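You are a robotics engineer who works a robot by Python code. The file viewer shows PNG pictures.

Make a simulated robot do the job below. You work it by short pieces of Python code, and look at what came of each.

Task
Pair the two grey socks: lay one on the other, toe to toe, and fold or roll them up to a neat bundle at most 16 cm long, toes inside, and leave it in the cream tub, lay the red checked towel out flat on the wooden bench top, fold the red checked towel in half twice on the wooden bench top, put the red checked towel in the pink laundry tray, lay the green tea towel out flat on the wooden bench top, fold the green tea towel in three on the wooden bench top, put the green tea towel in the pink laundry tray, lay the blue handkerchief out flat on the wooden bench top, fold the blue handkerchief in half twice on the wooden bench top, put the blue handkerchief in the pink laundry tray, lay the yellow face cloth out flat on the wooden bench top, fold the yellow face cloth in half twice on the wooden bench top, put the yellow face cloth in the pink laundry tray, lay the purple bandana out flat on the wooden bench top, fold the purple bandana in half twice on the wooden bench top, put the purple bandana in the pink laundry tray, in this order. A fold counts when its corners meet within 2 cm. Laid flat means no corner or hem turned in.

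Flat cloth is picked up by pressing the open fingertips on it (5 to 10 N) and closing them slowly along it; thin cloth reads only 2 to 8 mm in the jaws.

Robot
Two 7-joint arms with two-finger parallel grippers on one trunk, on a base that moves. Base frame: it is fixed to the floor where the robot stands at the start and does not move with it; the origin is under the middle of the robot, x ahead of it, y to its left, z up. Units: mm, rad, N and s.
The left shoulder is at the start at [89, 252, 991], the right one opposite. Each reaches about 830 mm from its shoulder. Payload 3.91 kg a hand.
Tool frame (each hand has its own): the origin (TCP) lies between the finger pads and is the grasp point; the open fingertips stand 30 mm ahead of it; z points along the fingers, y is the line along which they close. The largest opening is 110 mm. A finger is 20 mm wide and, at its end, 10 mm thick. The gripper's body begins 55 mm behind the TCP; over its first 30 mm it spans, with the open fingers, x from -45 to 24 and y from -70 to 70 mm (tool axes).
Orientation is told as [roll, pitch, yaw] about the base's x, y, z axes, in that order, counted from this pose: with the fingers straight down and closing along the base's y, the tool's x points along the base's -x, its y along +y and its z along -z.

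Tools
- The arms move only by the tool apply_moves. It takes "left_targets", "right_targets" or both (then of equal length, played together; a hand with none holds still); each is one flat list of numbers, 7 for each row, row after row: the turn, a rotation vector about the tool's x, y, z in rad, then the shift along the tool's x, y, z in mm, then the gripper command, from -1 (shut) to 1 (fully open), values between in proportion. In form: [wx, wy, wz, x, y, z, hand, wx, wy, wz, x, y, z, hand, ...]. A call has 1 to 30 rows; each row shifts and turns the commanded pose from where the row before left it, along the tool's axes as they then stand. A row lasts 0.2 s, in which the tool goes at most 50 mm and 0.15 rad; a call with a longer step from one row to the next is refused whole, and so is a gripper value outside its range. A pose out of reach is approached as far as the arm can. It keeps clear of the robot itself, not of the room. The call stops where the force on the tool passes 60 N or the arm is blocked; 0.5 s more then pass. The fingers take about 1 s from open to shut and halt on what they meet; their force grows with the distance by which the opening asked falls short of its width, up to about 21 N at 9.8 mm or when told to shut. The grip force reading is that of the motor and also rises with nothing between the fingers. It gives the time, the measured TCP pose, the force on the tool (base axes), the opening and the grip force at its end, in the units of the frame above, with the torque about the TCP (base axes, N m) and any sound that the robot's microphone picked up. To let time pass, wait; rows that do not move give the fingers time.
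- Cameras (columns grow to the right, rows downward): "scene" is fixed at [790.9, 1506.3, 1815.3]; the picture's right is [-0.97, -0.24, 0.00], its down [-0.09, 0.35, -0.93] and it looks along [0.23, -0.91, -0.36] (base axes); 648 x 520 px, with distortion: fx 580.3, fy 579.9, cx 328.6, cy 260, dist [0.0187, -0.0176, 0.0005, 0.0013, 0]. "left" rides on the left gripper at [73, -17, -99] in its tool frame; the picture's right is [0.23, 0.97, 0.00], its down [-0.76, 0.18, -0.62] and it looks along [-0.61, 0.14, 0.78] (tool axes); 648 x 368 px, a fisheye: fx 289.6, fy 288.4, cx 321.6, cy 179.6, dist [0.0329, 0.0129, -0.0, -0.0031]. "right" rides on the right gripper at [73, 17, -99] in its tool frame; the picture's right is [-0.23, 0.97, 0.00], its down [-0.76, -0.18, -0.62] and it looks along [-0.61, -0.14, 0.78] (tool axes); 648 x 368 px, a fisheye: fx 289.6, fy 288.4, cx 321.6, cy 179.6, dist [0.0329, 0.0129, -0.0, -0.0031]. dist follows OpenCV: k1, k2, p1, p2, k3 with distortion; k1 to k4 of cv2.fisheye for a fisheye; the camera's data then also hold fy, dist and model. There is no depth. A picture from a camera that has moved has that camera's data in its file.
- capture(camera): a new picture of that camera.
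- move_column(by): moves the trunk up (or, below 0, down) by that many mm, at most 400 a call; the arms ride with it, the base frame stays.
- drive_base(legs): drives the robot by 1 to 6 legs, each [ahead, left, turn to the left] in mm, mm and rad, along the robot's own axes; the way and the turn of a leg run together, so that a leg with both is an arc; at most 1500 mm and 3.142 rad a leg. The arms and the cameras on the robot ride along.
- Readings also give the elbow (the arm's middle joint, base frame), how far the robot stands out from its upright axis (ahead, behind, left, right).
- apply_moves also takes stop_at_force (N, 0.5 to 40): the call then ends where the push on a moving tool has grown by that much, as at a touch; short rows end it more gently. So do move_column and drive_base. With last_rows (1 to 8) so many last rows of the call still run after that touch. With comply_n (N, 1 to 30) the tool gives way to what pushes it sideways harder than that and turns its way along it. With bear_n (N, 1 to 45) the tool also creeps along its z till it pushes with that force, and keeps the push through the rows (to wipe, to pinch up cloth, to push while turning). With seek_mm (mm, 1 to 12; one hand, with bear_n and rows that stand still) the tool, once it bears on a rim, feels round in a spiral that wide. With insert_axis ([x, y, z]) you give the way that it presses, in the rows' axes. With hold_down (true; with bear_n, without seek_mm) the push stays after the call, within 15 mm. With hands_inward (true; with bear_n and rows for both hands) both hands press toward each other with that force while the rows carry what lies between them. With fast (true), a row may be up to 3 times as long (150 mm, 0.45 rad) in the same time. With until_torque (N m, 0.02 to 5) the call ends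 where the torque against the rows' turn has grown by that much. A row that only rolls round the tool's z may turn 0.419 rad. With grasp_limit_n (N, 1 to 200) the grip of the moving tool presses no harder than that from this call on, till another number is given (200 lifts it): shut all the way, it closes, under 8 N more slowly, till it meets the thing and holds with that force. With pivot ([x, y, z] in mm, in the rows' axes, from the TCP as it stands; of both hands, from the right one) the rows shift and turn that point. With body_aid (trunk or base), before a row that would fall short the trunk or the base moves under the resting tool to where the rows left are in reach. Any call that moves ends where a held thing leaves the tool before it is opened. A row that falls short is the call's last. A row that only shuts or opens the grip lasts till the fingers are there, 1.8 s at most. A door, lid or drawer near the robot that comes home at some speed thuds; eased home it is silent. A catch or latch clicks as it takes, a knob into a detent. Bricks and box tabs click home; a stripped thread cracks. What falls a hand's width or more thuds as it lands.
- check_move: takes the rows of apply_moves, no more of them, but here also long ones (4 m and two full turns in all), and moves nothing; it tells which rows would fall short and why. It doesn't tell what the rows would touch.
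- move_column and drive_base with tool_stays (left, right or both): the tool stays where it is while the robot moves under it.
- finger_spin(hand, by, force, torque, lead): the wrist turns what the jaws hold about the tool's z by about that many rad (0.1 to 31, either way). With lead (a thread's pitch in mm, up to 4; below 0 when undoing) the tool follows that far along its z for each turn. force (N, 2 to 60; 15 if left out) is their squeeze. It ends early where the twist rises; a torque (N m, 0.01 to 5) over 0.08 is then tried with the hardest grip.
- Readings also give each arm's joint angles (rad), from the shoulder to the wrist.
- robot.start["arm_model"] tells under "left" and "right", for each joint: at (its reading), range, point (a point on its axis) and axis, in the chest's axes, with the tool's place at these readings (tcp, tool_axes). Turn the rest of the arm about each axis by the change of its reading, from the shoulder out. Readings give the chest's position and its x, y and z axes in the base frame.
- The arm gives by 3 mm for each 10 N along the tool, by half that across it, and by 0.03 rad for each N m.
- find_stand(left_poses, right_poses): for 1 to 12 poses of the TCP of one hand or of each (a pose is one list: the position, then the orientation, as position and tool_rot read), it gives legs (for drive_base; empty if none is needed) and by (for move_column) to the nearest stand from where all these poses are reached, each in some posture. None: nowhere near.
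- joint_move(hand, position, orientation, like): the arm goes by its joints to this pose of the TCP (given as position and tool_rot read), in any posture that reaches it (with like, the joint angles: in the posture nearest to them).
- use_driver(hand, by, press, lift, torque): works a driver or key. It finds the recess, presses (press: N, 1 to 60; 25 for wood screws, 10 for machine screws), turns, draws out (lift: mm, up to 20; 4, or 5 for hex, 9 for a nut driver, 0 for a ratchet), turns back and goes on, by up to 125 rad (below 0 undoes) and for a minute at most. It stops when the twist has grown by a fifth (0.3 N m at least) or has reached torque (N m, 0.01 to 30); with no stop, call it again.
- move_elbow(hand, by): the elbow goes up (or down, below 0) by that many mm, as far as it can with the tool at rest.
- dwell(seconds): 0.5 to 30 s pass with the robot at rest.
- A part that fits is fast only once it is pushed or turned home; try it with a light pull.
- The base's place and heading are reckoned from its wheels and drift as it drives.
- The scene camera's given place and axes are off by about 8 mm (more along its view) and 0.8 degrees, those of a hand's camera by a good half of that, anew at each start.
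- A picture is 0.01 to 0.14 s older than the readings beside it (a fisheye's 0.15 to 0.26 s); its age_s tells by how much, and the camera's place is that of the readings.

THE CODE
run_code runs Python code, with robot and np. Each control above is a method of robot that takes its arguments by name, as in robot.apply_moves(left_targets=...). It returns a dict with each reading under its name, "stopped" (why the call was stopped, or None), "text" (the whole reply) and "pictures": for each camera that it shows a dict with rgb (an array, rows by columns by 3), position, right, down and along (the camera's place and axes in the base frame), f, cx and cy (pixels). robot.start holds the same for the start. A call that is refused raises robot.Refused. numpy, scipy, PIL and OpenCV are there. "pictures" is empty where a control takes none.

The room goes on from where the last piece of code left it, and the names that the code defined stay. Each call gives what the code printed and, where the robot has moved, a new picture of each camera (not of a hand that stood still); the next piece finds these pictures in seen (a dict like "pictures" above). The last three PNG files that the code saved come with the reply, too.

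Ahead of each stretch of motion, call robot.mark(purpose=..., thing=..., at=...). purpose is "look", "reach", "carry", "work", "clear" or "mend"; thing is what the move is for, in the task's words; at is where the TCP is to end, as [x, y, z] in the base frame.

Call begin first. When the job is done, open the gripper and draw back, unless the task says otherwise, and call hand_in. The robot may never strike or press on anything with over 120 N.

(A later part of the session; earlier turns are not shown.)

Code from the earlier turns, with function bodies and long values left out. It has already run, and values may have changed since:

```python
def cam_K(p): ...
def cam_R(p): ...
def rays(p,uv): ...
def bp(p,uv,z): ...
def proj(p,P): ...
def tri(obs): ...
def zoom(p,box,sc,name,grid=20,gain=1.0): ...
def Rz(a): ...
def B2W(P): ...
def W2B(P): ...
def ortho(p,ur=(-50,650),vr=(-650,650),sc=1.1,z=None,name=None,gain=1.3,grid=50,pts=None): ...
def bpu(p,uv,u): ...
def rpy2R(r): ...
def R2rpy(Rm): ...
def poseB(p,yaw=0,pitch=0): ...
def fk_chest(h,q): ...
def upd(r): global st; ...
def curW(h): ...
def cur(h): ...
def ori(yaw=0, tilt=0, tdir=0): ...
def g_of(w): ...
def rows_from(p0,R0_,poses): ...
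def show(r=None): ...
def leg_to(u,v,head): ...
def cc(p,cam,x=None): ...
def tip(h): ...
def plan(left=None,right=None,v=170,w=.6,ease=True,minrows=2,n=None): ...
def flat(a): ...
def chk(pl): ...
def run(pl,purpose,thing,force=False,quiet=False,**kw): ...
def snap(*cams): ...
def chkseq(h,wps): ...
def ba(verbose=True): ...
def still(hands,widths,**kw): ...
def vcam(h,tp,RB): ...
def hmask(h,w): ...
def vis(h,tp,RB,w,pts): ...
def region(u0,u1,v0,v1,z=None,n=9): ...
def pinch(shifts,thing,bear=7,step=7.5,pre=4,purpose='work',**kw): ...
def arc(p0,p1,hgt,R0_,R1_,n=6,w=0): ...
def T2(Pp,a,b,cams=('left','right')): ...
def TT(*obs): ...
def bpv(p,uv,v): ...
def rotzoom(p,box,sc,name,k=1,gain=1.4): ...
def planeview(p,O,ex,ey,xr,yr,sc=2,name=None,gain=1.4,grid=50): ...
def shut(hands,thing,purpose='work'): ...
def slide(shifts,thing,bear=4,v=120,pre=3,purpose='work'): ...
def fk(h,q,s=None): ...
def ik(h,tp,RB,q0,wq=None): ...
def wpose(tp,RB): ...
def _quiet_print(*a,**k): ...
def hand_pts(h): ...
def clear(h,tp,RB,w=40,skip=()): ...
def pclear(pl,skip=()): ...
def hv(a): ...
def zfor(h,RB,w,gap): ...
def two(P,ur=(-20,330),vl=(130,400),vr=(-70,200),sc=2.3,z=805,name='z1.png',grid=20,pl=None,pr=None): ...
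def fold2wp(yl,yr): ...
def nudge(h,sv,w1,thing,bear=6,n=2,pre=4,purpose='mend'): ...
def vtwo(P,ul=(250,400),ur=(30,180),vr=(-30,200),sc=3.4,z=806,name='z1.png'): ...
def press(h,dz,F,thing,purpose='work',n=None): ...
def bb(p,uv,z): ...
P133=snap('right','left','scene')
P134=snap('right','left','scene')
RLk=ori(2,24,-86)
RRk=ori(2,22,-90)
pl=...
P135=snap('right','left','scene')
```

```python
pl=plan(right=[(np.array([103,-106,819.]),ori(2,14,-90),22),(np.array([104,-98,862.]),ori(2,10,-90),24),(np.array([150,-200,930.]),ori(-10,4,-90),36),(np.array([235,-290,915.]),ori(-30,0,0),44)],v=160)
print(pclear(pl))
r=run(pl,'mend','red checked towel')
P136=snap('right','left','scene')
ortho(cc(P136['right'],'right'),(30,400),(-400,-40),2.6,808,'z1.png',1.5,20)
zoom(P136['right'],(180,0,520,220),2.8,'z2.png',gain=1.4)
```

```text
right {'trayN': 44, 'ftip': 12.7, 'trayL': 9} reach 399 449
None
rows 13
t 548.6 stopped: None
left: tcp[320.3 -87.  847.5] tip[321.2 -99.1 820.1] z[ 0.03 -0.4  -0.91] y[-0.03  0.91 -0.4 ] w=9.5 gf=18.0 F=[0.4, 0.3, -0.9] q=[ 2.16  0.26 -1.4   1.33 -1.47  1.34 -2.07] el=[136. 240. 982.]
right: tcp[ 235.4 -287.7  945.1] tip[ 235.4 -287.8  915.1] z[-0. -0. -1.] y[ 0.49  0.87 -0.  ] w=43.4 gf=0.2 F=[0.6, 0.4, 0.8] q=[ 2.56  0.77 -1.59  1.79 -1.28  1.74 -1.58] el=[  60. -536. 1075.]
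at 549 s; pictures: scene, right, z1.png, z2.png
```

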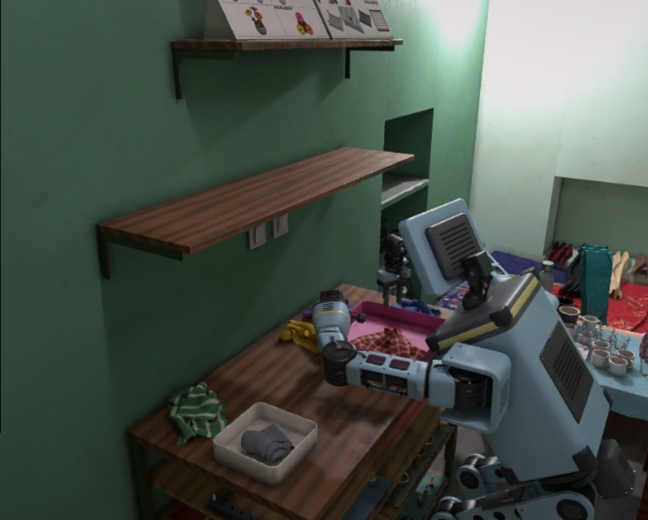

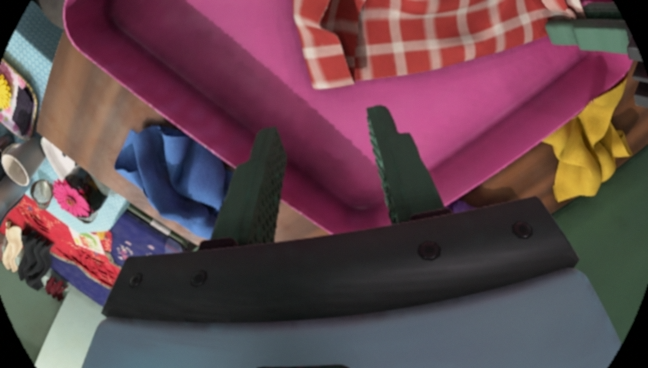

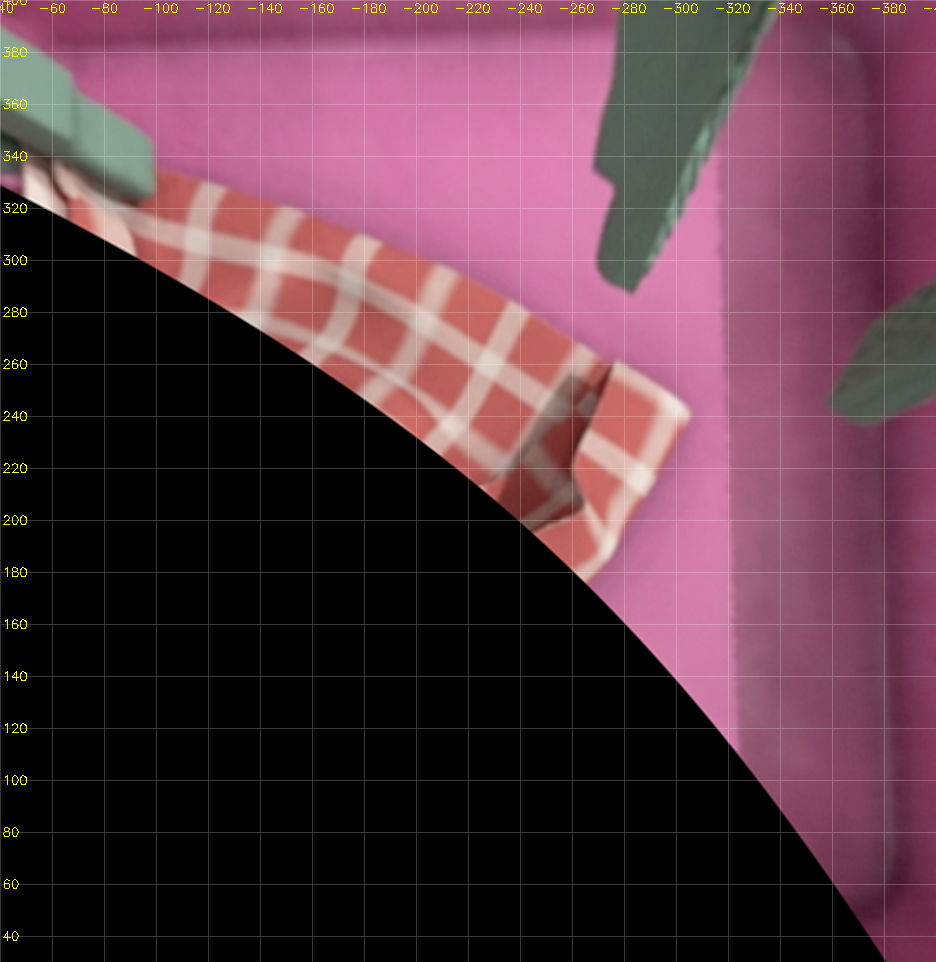

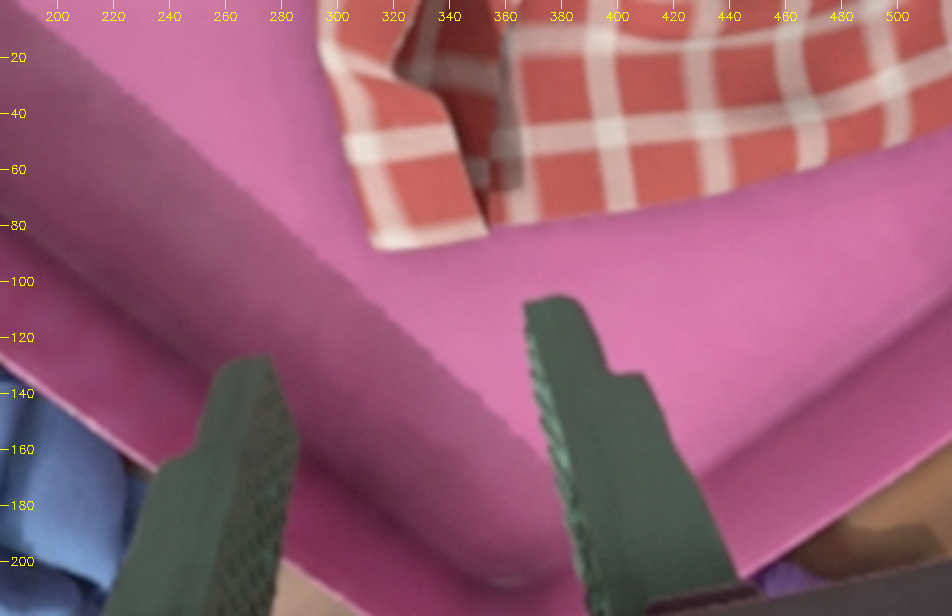

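```python
RF=ori(-32.7,0,0); dF=np.array([-.54,-.84,0])
pl=plan(right=[(np.array([234,-286,860.]),RF,58),(np.array([234,-286,814.]),RF,58)],v=120)
print(pclear(pl))
r=run(pl,'mend','red checked towel',quiet=True)
press('right',12,2,'red checked towel','mend')
P137=snap('right')
zoom(P137['right'],(180,0,520,220),2.8,'z2.png',gain=1.4)
```

```text
right {'ftip': 13.0, 'trayR': 41} reach 427 447
None
t 551.8 stopped: stopped in row 3 (right hand): the force on the tool changed by as much as was asked; the commanded pose now lies on the row's line, as far along as the tool got
left: tcp[320.3 -87.2 847.4] tip[321.2 -99.2 820. ] z[ 0.03 -0.4  -0.91] y[-0.03  0.91 -0.4 ] w=9.5 gf=17.8 F=[-0.5, 0.0, 0.7] q=[ 2.17  0.26 -1.4   1.33 -1.47  1.34 -2.06] el=[136. 240. 982.]
right: tcp[ 234.5 -286.3  835.9] tip[ 234.5 -286.2  805.9] z[ 0.  0. -1.] y[0.54 0.84 0.  ] w=57.7 gf=0.1 F=[1.0, -0.1, 0.8] q=[ 2.39  0.81 -1.69  1.89 -1.45  1.54 -1.49] el=[  66. -546. 1031.]
at 552 s; pictures: scene, right, z2.png
```

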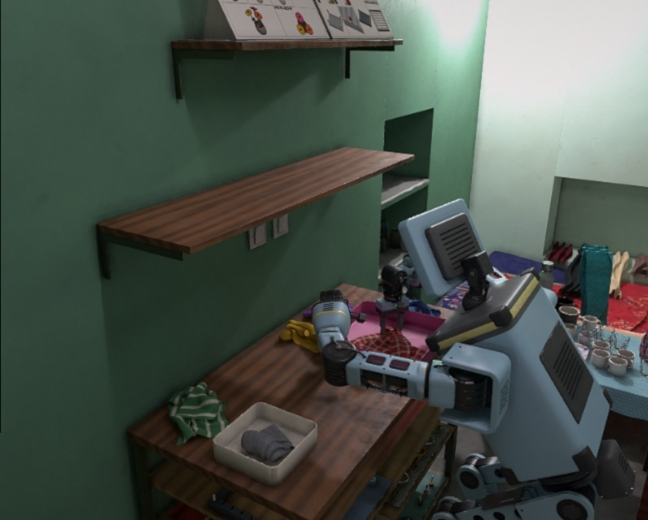

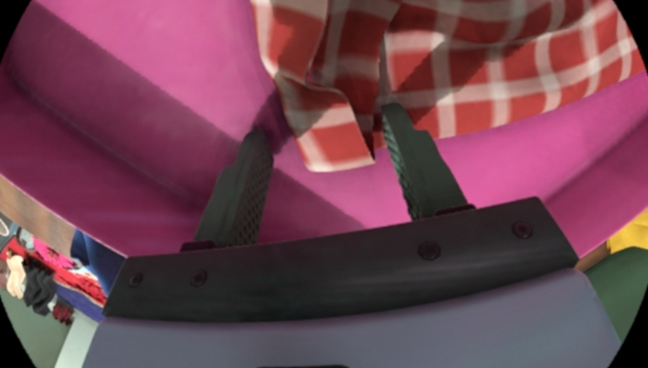

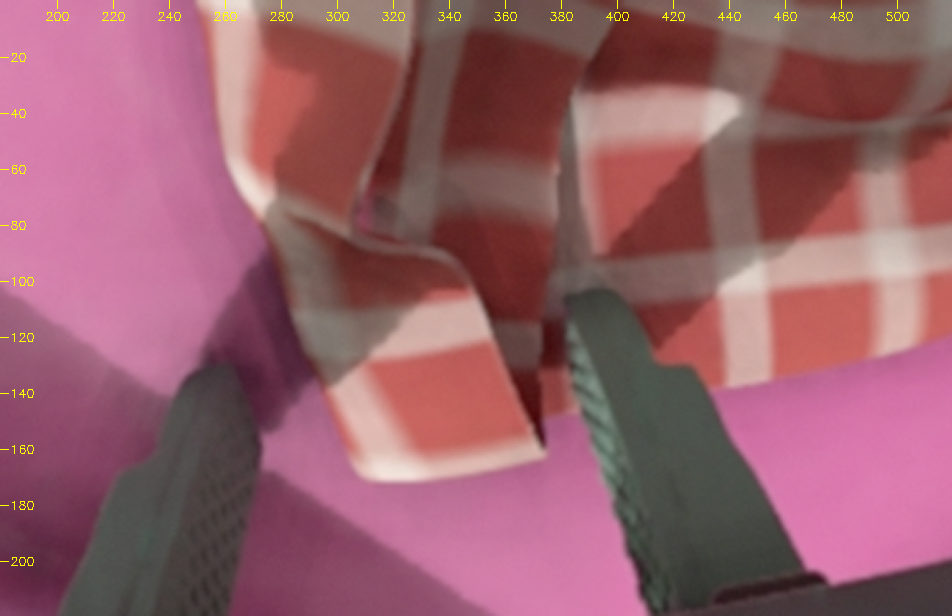

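```python
p0=tip('right')
pl=plan(right=[(p0+dF*3+[0,0,2.5],RF,52),(p0+dF*21+[0,0,2.5],RF,16)],n=7,ease=False)
r=run(pl,'mend','red checked towel')
P138=snap('right')
zoom(P138['right'],(180,0,520,220),2.8,'z2.png',gain=1.4)
```

```text
rows 7
t 553.5 stopped: None
left: tcp[320.3 -87.3 847.5] tip[321.2 -99.4 820.1] z[ 0.03 -0.41 -0.91] y[-0.03  0.91 -0.41] w=9.5 gf=17.9 F=[-0.3, -0.9, 0.0] q=[ 2.17  0.26 -1.4   1.33 -1.47  1.34 -2.07] el=[136. 240. 982.]
right: tcp[ 223.  -303.4  838.4] tip[ 222.9 -303.3  808.4] z[-0.  0. -1.] y[0.54 0.84 0.  ] w=16.2 gf=1.5 F=[-0.4, 0.5, -0.8] q=[ 2.39  0.87 -1.68  1.94 -1.44  1.56 -1.5 ] el=[  51. -561. 1027.]
at 553 s; pictures: scene, right, z2.png
```

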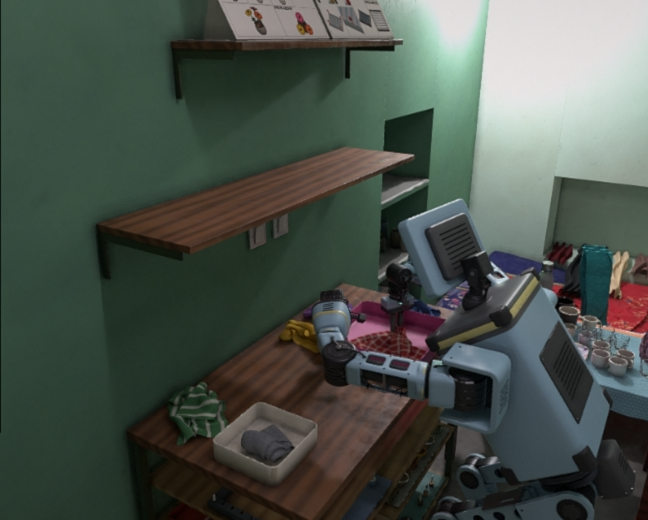

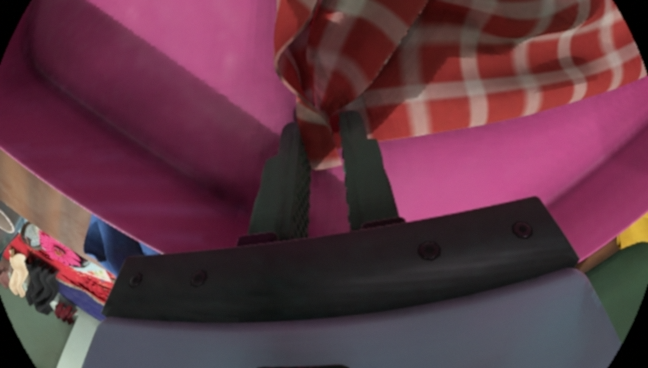

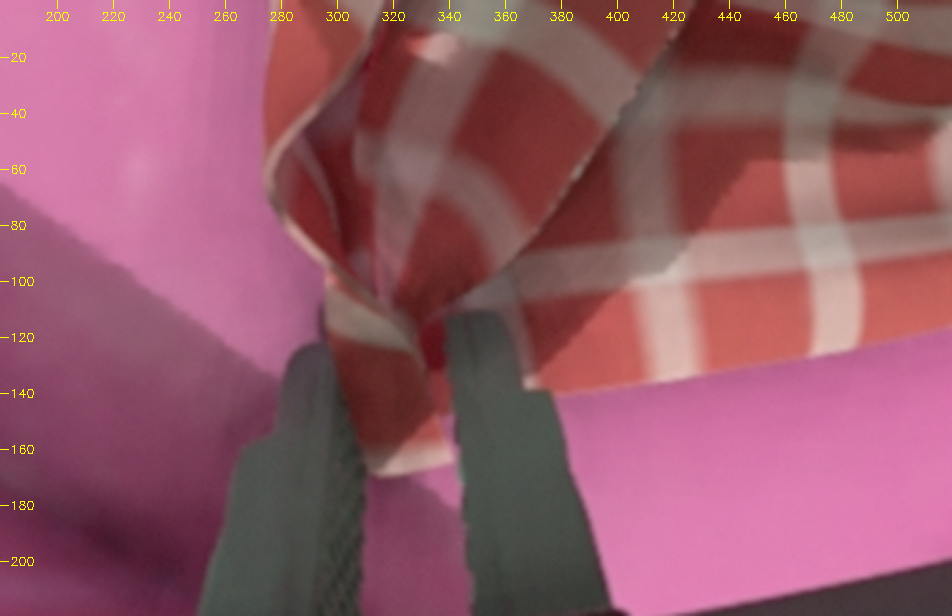

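```python
p0=tip('right')
pl=plan(right=[(p0+dF*26+[0,0,1],RF,20)],v=40)
print(pclear(pl))
r=run(pl,'mend','red checked towel')
P139=snap('right','left')
zoom(P139['right'],(180,0,520,220),2.8,'z2.png',gain=1.4)
ortho(cc(P139['left'],'left'),(180,420),(-400,-40),2.6,806,'z1.png',1.5,20)
```

```text
right {'ftip': 7.5, 'trayR': 23} reach 399 413
None
rows 5
t 554.9 stopped: None
left: tcp[320.5 -87.1 847.3] tip[321.4 -99.1 819.8] z[ 0.03 -0.4  -0.92] y[-0.03  0.92 -0.4 ] w=9.5 gf=17.7 F=[0.4, -0.5, -0.6] q=[ 2.17  0.26 -1.4   1.33 -1.47  1.34 -2.06] el=[136. 240. 982.]
right: tcp[ 207.7 -324.8  839.7] tip[ 207.8 -325.   809.7] z[ 0.   -0.01 -1.  ] y[ 0.54  0.84 -0.  ] w=19.7 gf=0.1 F=[-0.1, -0.2, -0.3] q=[ 2.4   0.95 -1.68  2.   -1.46  1.57 -1.51] el=[  29. -580. 1026.]
at 555 s; pictures: scene, right, z2.png, z1.png
```

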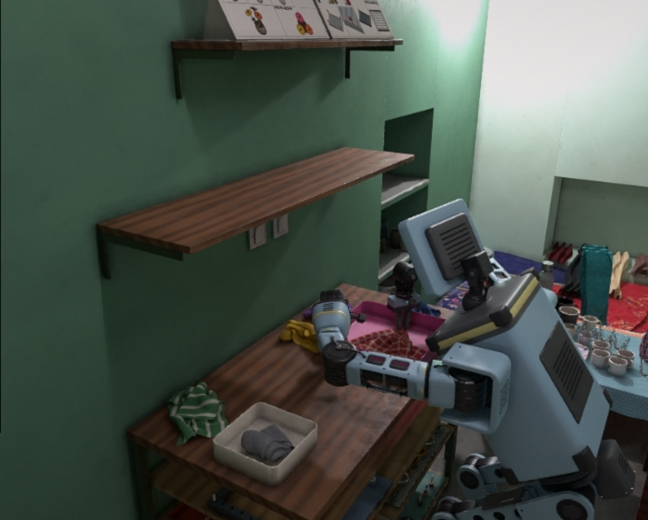

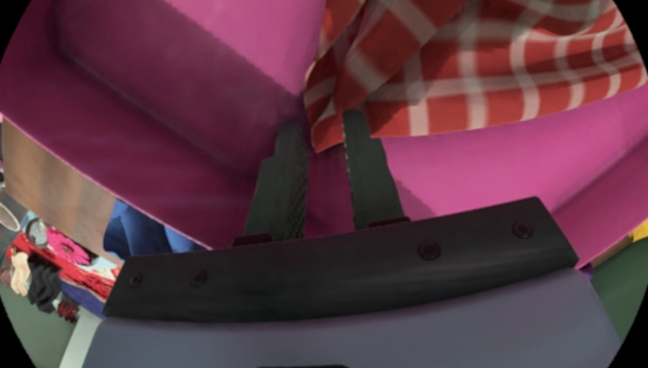

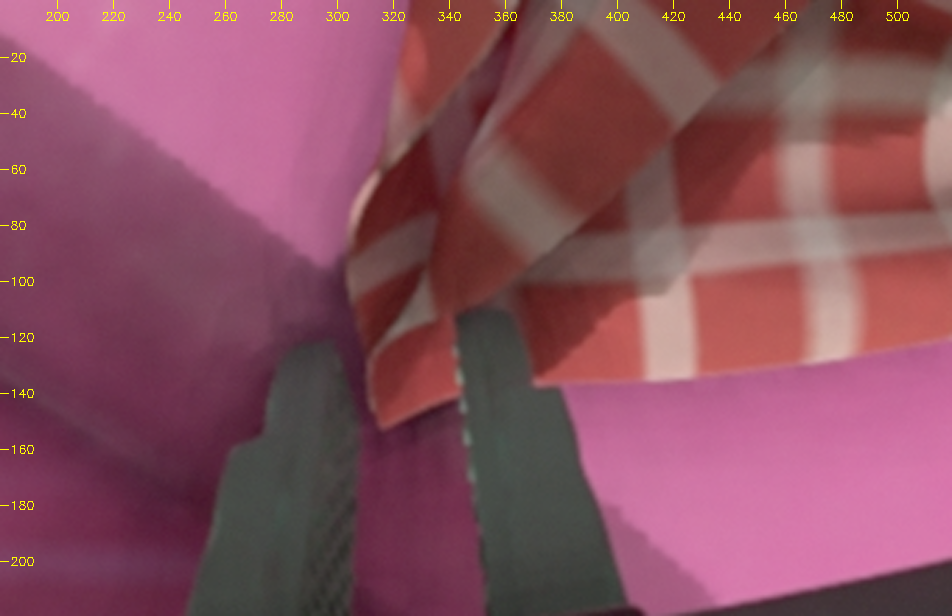

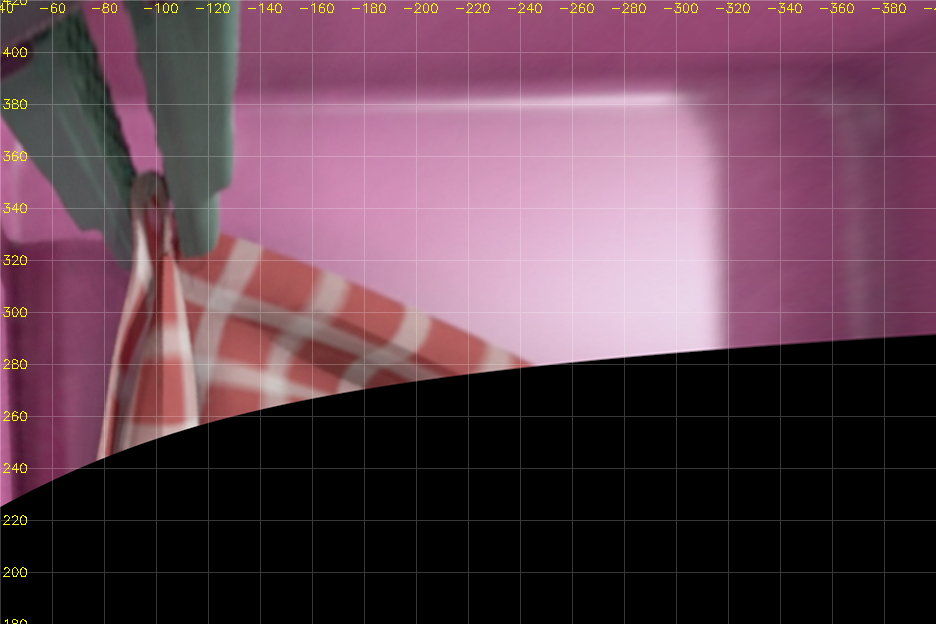

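```python
p0=tip('right')
pl=plan(right=[(p0-dF*6,RF,7),(p0-dF*8,RF,0)],n=4,ease=False)
r=run(pl,'mend','red checked towel')
P140=snap('right','left','scene')
ortho(cc(P140['right'],'right'),(120,400),(-380,-40),3,808,'z1.png',1.5,20)
zoom(P140['scene'],(330,290,450,370),8,'z3.png',gain=1.5)
```

```text
rows 4
t 556.2 stopped: None
left: tcp[320.2 -87.1 847.5] tip[321.2 -99.1 820. ] z[ 0.03 -0.4  -0.92] y[-0.03  0.92 -0.4 ] w=9.5 gf=17.8 F=[0.1, 0.1, -0.1] q=[ 2.17  0.26 -1.4   1.33 -1.47  1.34 -2.06] el=[136. 240. 982.]
right: tcp[ 213.9 -318.4  841.2] tip[ 213.9 -318.3  811.2] z[ 0.  0. -1.] y[0.54 0.84 0.  ] w=6.5 gf=6.6 F=[-0.6, -1.3, 3.6] q=[ 2.39  0.92 -1.67  1.98 -1.45  1.57 -1.51] el=[  37. -569. 1029.]
at 556 s; pictures: scene, right, z1.png, z3.png
```

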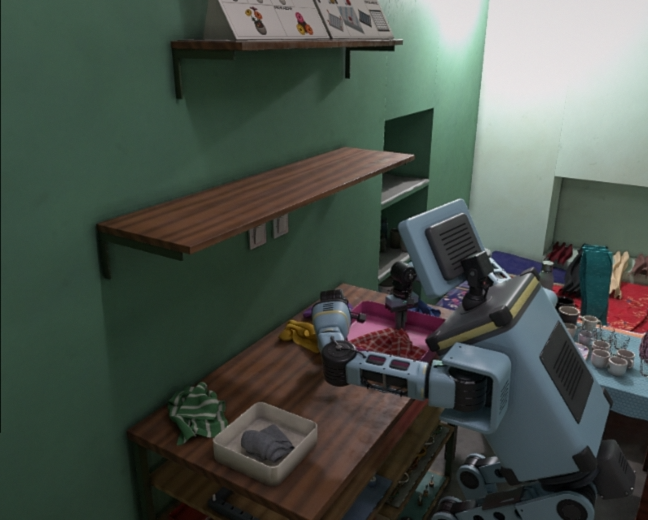

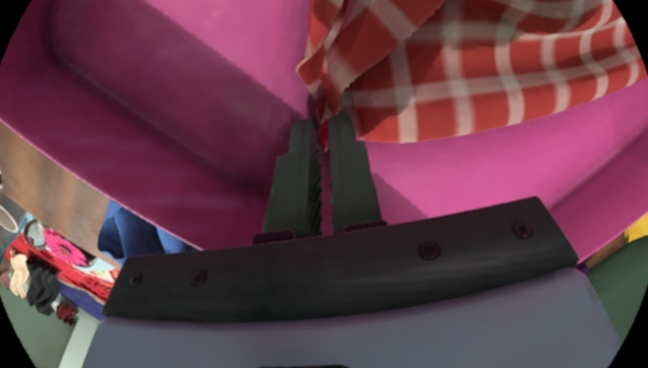

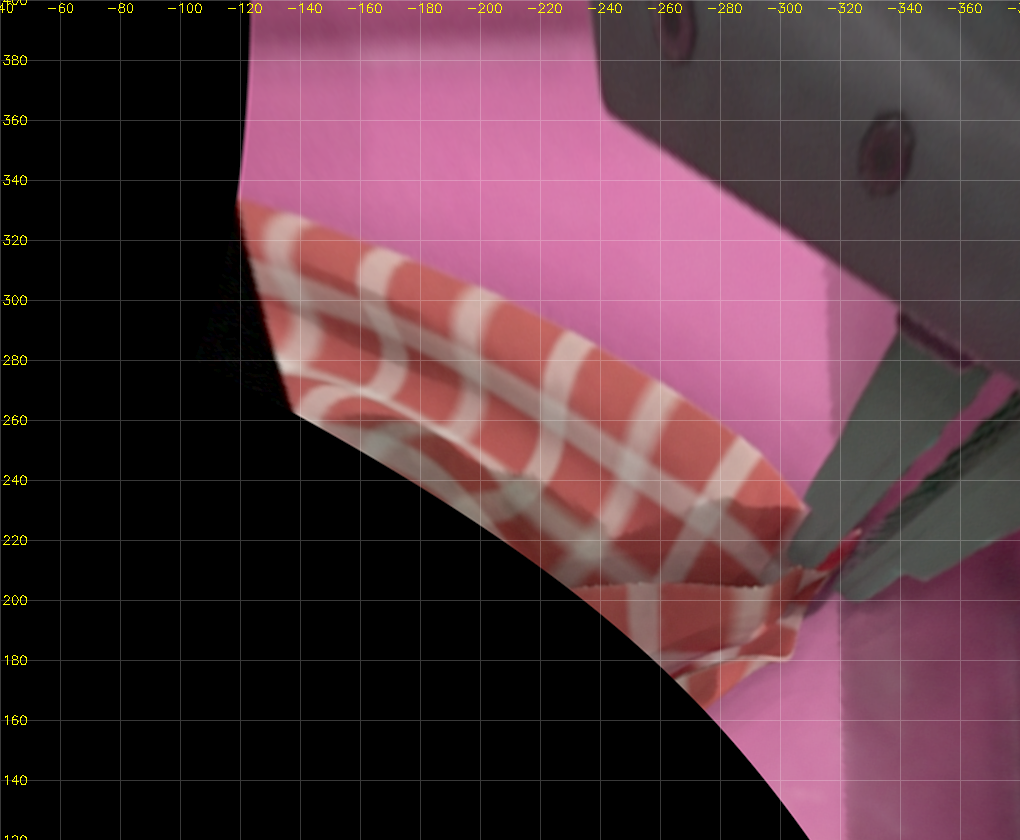

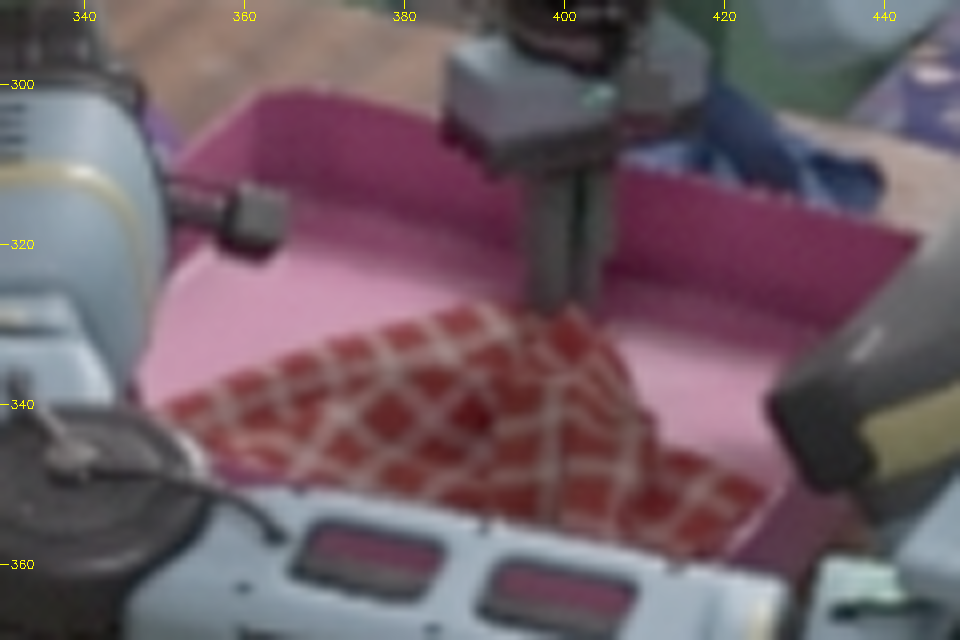

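```python
pl=plan(right=[(np.array([220,-306,830.]),RF,0),(np.array([246,-266,882.]),ori(-24,6,90),0),(np.array([284,-214,902.]),ori(-12,22,90),0)],v=100)
print(pclear(pl))
r=run(pl,'mend','red checked towel')
P141=snap('right','left','scene')
ortho(cc(P141['left'],'left'),(180,420),(-400,-40),2.6,806,'z1.png',1.5,20)
zoom(P141['scene'],(330,290,450,370),8,'z3.png',gain=1.5)
```

```text
right {'ftip': 14.6, 'trayR': 41} reach 406 487
None
rows 10
t 558.6 stopped: None
left: tcp[320.4 -87.1 847.5] tip[321.3 -99.1 820. ] z[ 0.03 -0.4  -0.92] y[-0.03  0.92 -0.4 ] w=9.5 gf=17.5 F=[-0.3, 0.1, -0.2] q=[ 2.17  0.26 -1.4   1.33 -1.47  1.34 -2.06] el=[135. 240. 978.]
right: tcp[ 283.7 -227.   928.9] tip[ 283.7 -215.8  901.1] z[ 0.    0.37 -0.93] y[0.21 0.91 0.37] w=2.4 gf=20.8 F=[-0.2, 1.3, -1.1] q=[ 2.37  0.72 -1.45  1.62 -1.21  1.48 -1.98] el=[  82. -522. 1036.]
at 559 s; pictures: scene, right, z1.png, z3.png
```

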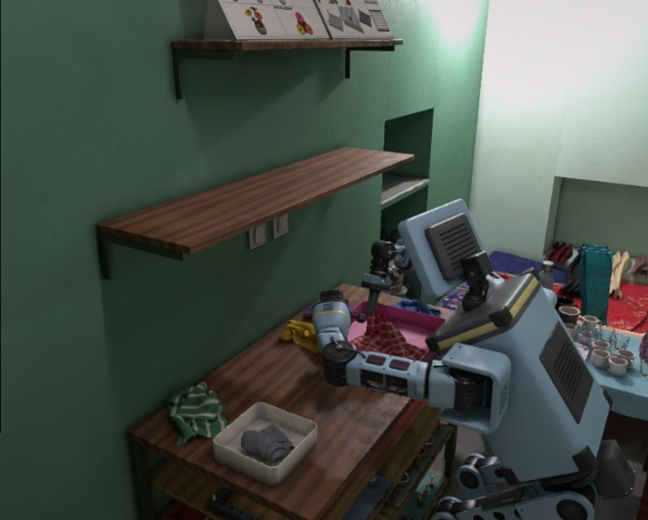

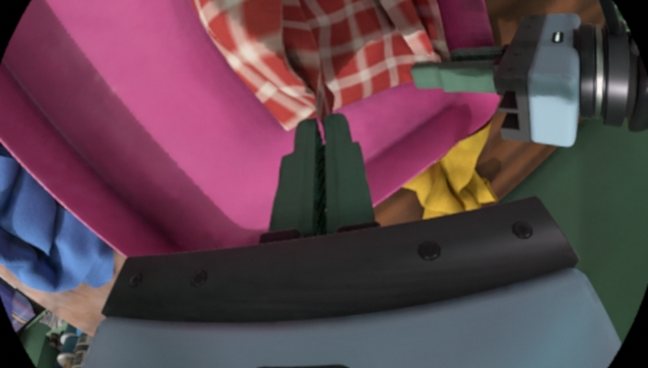

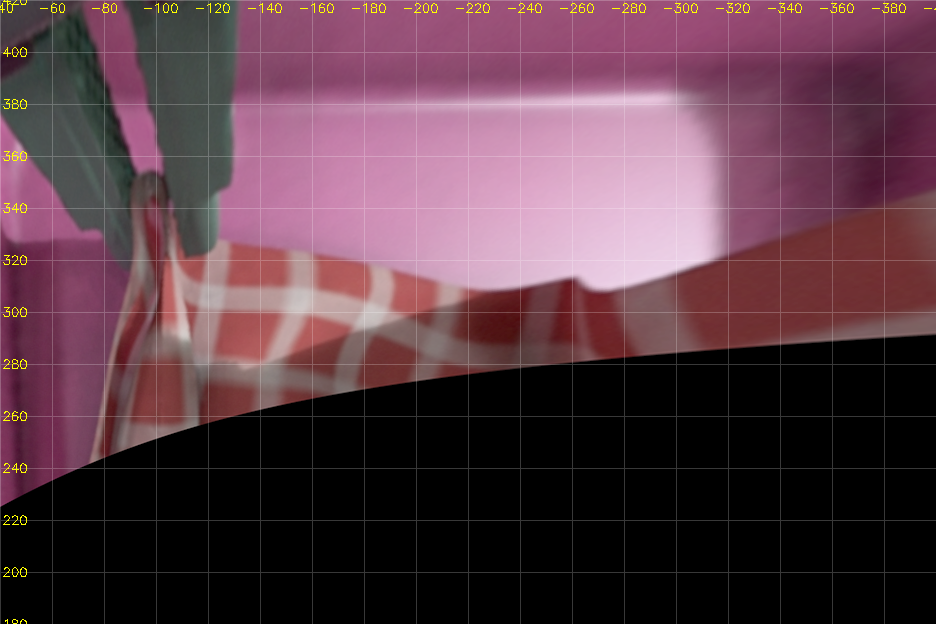

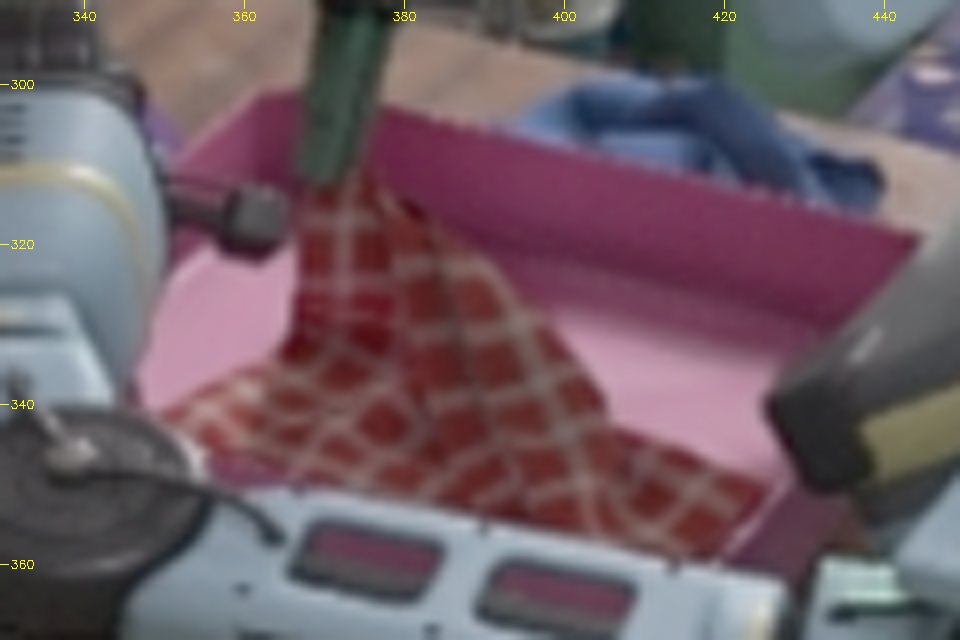

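```python
RLk=ori(2,14,-86)
pl=plan(left=[(np.array([325,-106,818.]),ori(2,20,-86),0),(np.array([325,-105,820.]),RLk,26),(np.array([326,-96,866.]),RLk,28),(np.array([300,30,930.]),ori(10,20,-90),34)],
        right=[(None,),(None,),(np.array([296,-206,902.]),ori(-8,22,90),0),(np.array([306,-160,880.]),ori(-2,16,90),0)],v=130)
print(pclear(pl))
r=run(pl,'mend','red checked towel')
P142=snap('right','left','scene')
ortho(cc(P142['left'],'left'),(130,420),(-330,-20),3,808,'z1.png',1.5,20)
zoom(P142['scene'],(330,290,450,370),8,'z3.png',gain=1.5)
ortho(cc(P142['right'],'right'),(130,420),(-330,-20),3,808,'z2.png',1.5,20)
```

```text
left {'ftip': 12.7, 'trayL': 9, 'trayF': 32} reach 515 562
right {} reach 487 516
None
rows 11
t 561.5 stopped: None
left: tcp[300.6  39.8 956.2] tip[300.6  29.5 928. ] z[-0.   -0.34 -0.94] y[-0.17  0.93 -0.34] w=33.6 gf=0.1 F=[0.8, 0.2, 0.4] q=[ 2.32  0.52 -1.31  1.45 -1.3   1.62 -1.99] el=[ 107.  324. 1036.]
right: tcp[ 306.2 -166.6  908.1] tip[ 306.3 -158.2  879.3] z[ 0.    0.28 -0.96] y[0.03 0.96 0.28] w=2.4 gf=20.9 F=[0.1, -1.1, -0.3] q=[ 2.37  0.5  -1.52  1.48 -1.28  1.48 -2.11] el=[ 117. -459. 1043.]
at 562 s; pictures: scene, right, left, z1.png, z3.png, z2.png
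```

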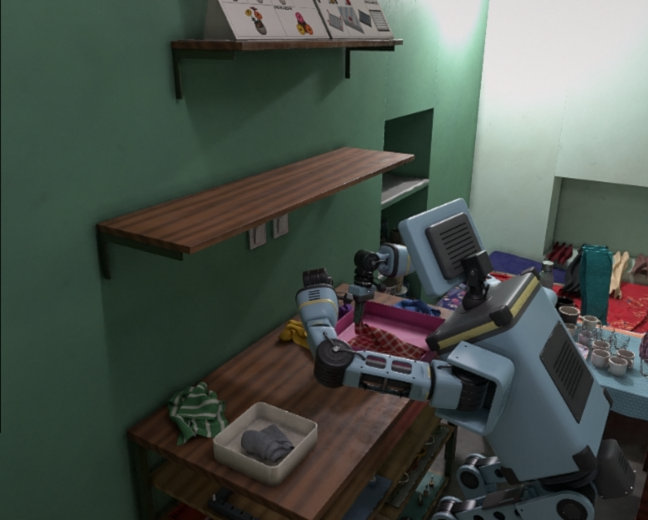

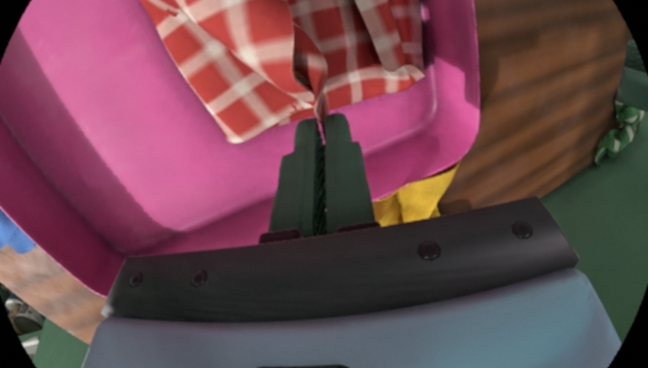

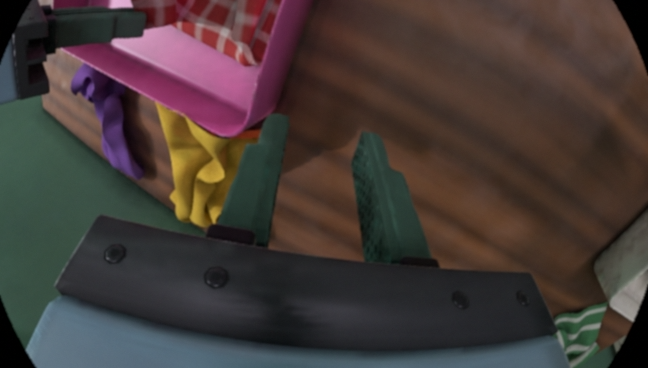

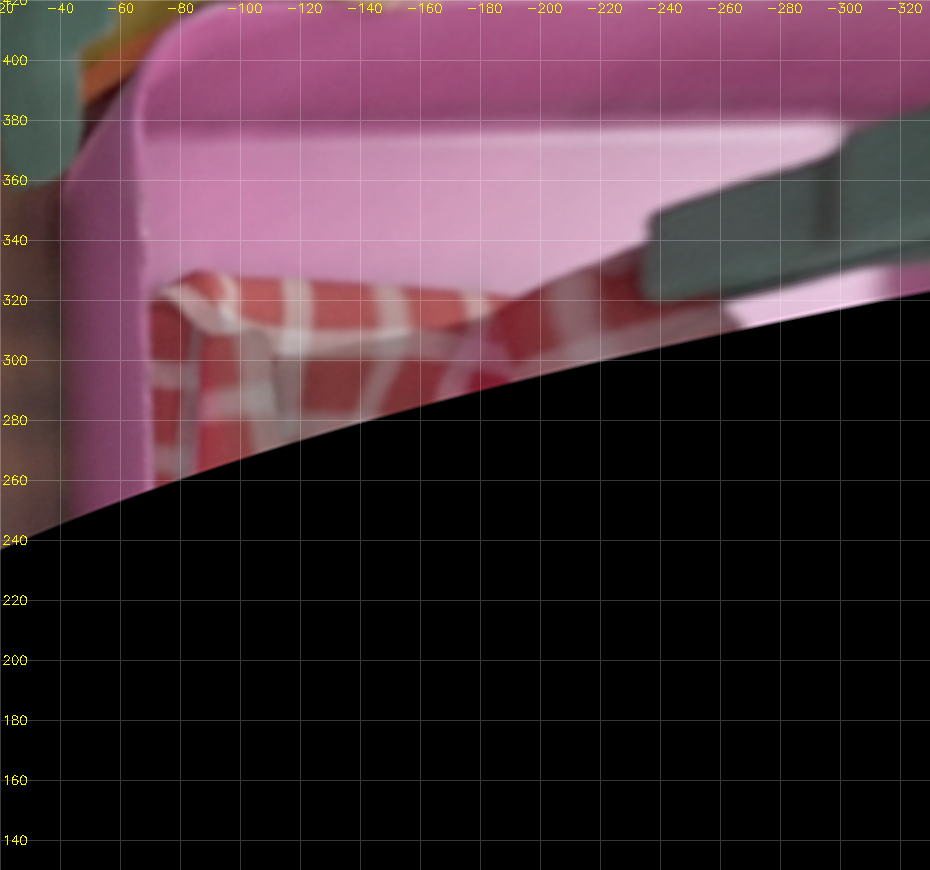

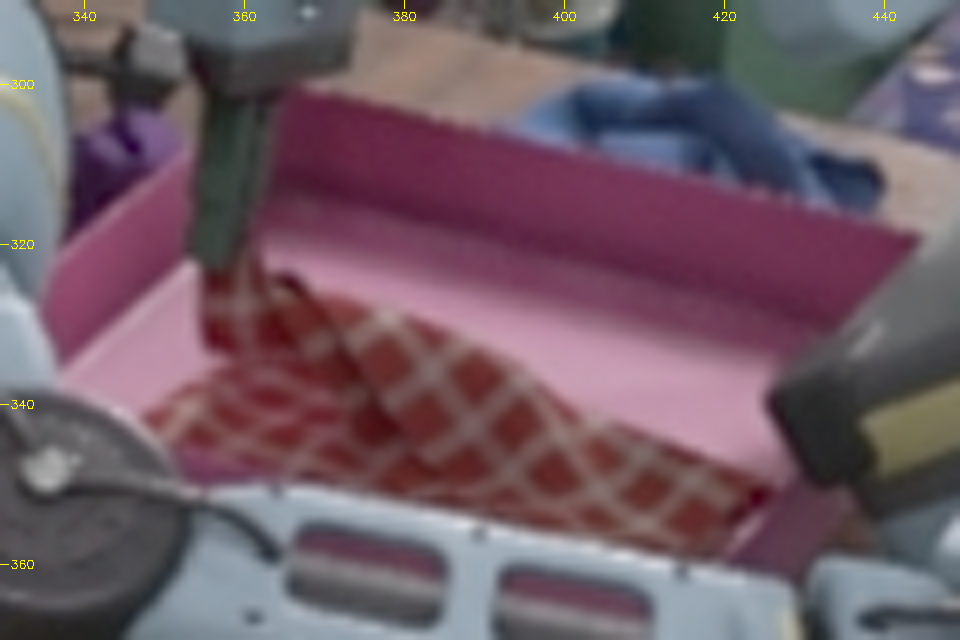

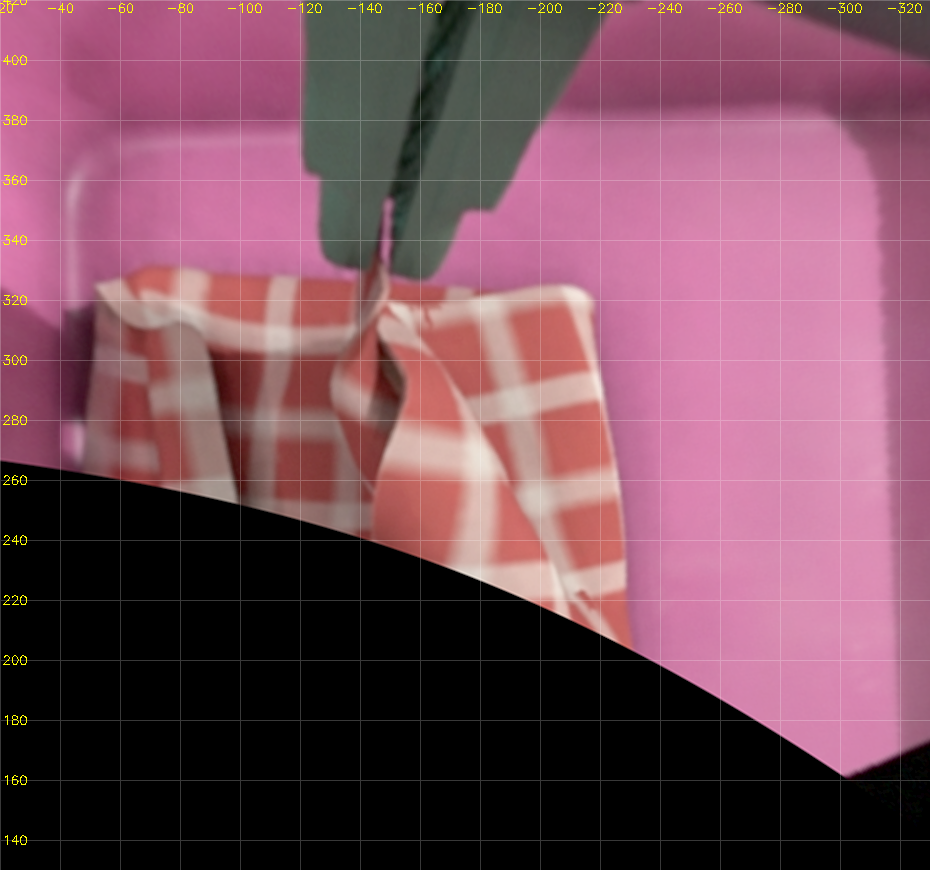

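```python
RG=ori(2,12,90)
pl=plan(right=[(np.array([311,-116,858.]),RG,0),(np.array([314,-86,832.]),RG,0)],v=80)
print(pclear(pl))
r=run(pl,'mend','red checked towel')
P143=snap('right','left','scene')
ortho(cc(P143['left'],'left'),(230,400),(-280,-20),3.5,812,'z1.png',1.5,20)
zoom(P143['scene'],(330,290,450,370),8,'z3.png',gain=1.5)
ortho(cc(P143['right'],'right'),(200,400),(-280,-20),3.5,812,'z2.png',1.5,20)
```

```text
right {'ftip': 28.8, 'trayL': 21, 'trayF': 47} reach 518 542
None
rows 7
t 563.3 stopped: None
left: tcp[300.7  39.5 956.2] tip[300.7  29.2 928. ] z[-0.   -0.34 -0.94] y[-0.17  0.93 -0.34] w=33.6 gf=0.1 F=[1.1, 0.4, -0.3] q=[ 2.33  0.52 -1.31  1.45 -1.3   1.62 -1.99] el=[ 106.  322. 1032.]
right: tcp[314.4 -93.1 861.4] tip[314.4 -86.9 832.1] z[ 0.    0.21 -0.98] y[-0.04  0.98  0.21] w=2.5 gf=20.9 F=[0.6, 0.1, 0.5] q=[ 2.32  0.28 -1.57  1.34 -1.37  1.44 -2.11] el=[ 140. -388. 1029.]
at 563 s; pictures: scene, right, z1.png, z3.png, z2.png
```

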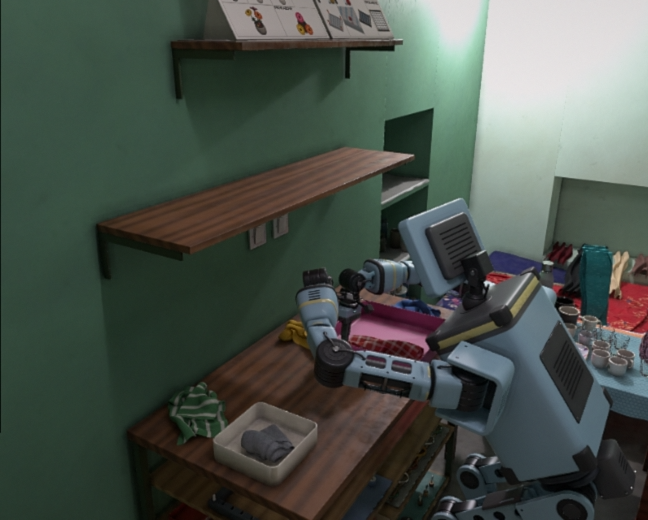

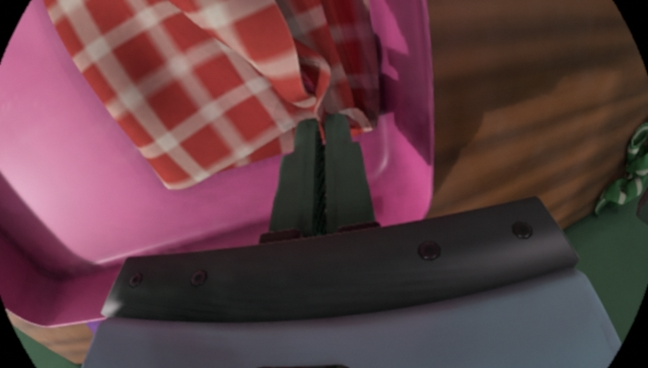

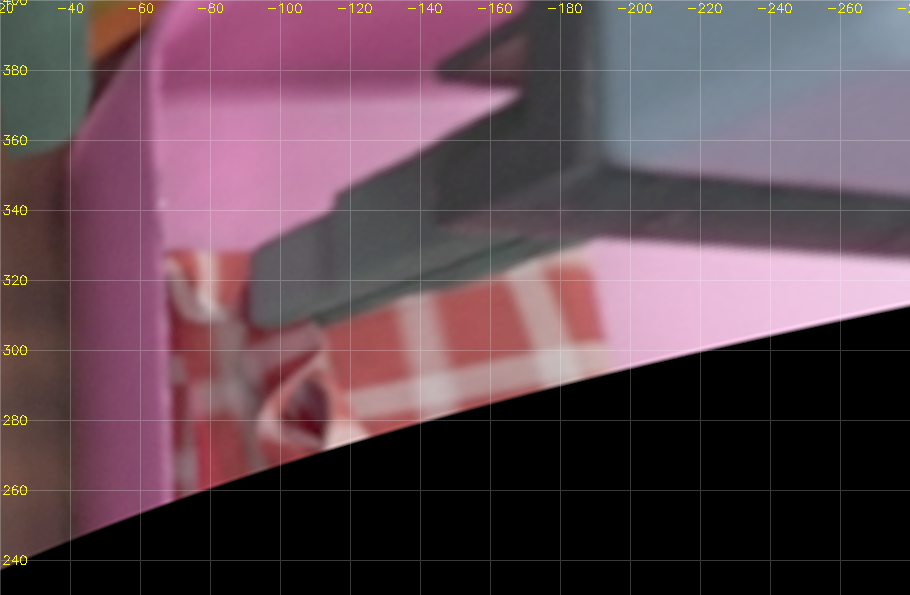

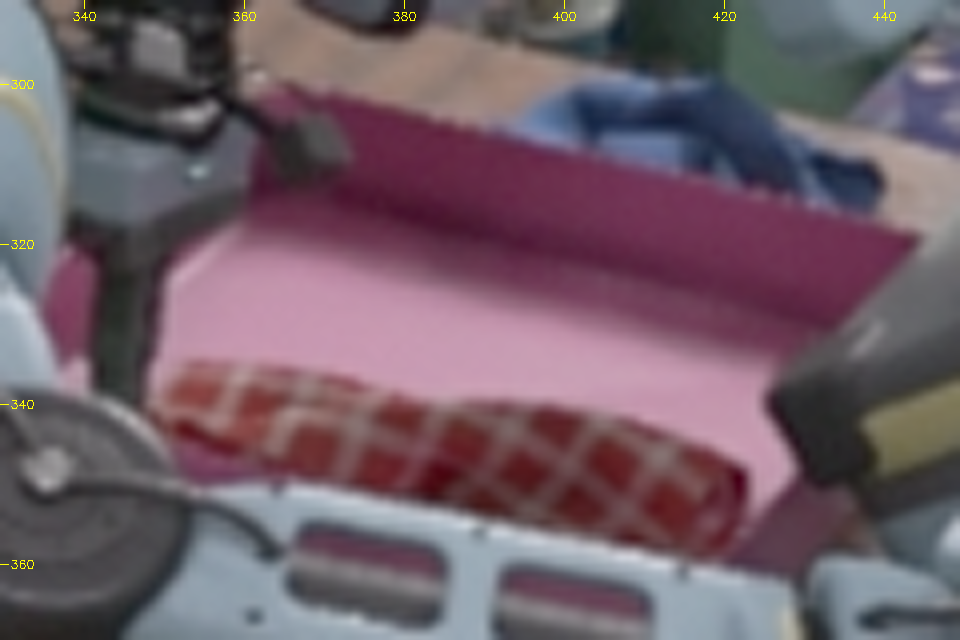

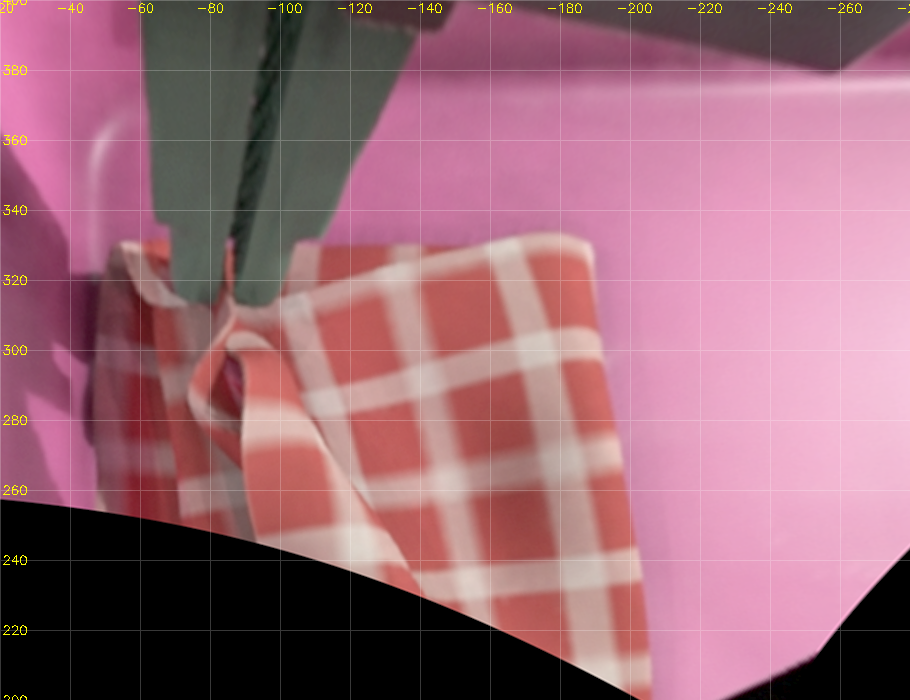

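```python
RG=ori(2,10,90)
pl=plan(right=[(np.array([317,-88,816.]),RG,0),(np.array([317,-86,817.]),RG,26),(np.array([316,-92,866.]),RG,28),(np.array([215,-140,935.]),ori(0,0,0),40)],v=120)
print(pclear(pl))
r=run(pl,'clear','red checked towel')
P144=snap('right','left','scene')
ortho(cc(P144['right'],'right'),(30,380),(-300,-20),2.8,812,'z2.png',1.5,20)
zoom(P144['scene'],(330,290,450,370),8,'z3.png',gain=1.5)
```

```text
right {'ftip': 12.6, 'trayL': 7, 'trayF': 34} reach 474 550
None
rows 11
t 566.0 stopped: None
left: tcp[300.7  39.7 956.1] tip[300.7  29.5 927.9] z[-0.   -0.34 -0.94] y[-0.17  0.93 -0.34] w=33.6 gf=0.0 F=[0.1, -0.3, -0.8] q=[ 2.33  0.52 -1.3   1.45 -1.3   1.62 -1.98] el=[ 105.  320. 1031.]
right: tcp[ 214.4 -141.1  966.8] tip[ 214.3 -141.2  936.8] z[-0. -0. -1.] y[ 0.01  1.   -0.  ] w=39.7 gf=0.0 F=[-0.1, -0.8, -0.3] q=[ 2.57  0.4  -1.52  1.67 -1.21  1.72 -1.82] el=[ 113. -426. 1100.]
at 566 s; pictures: scene, right, z2.png, z3.png
```

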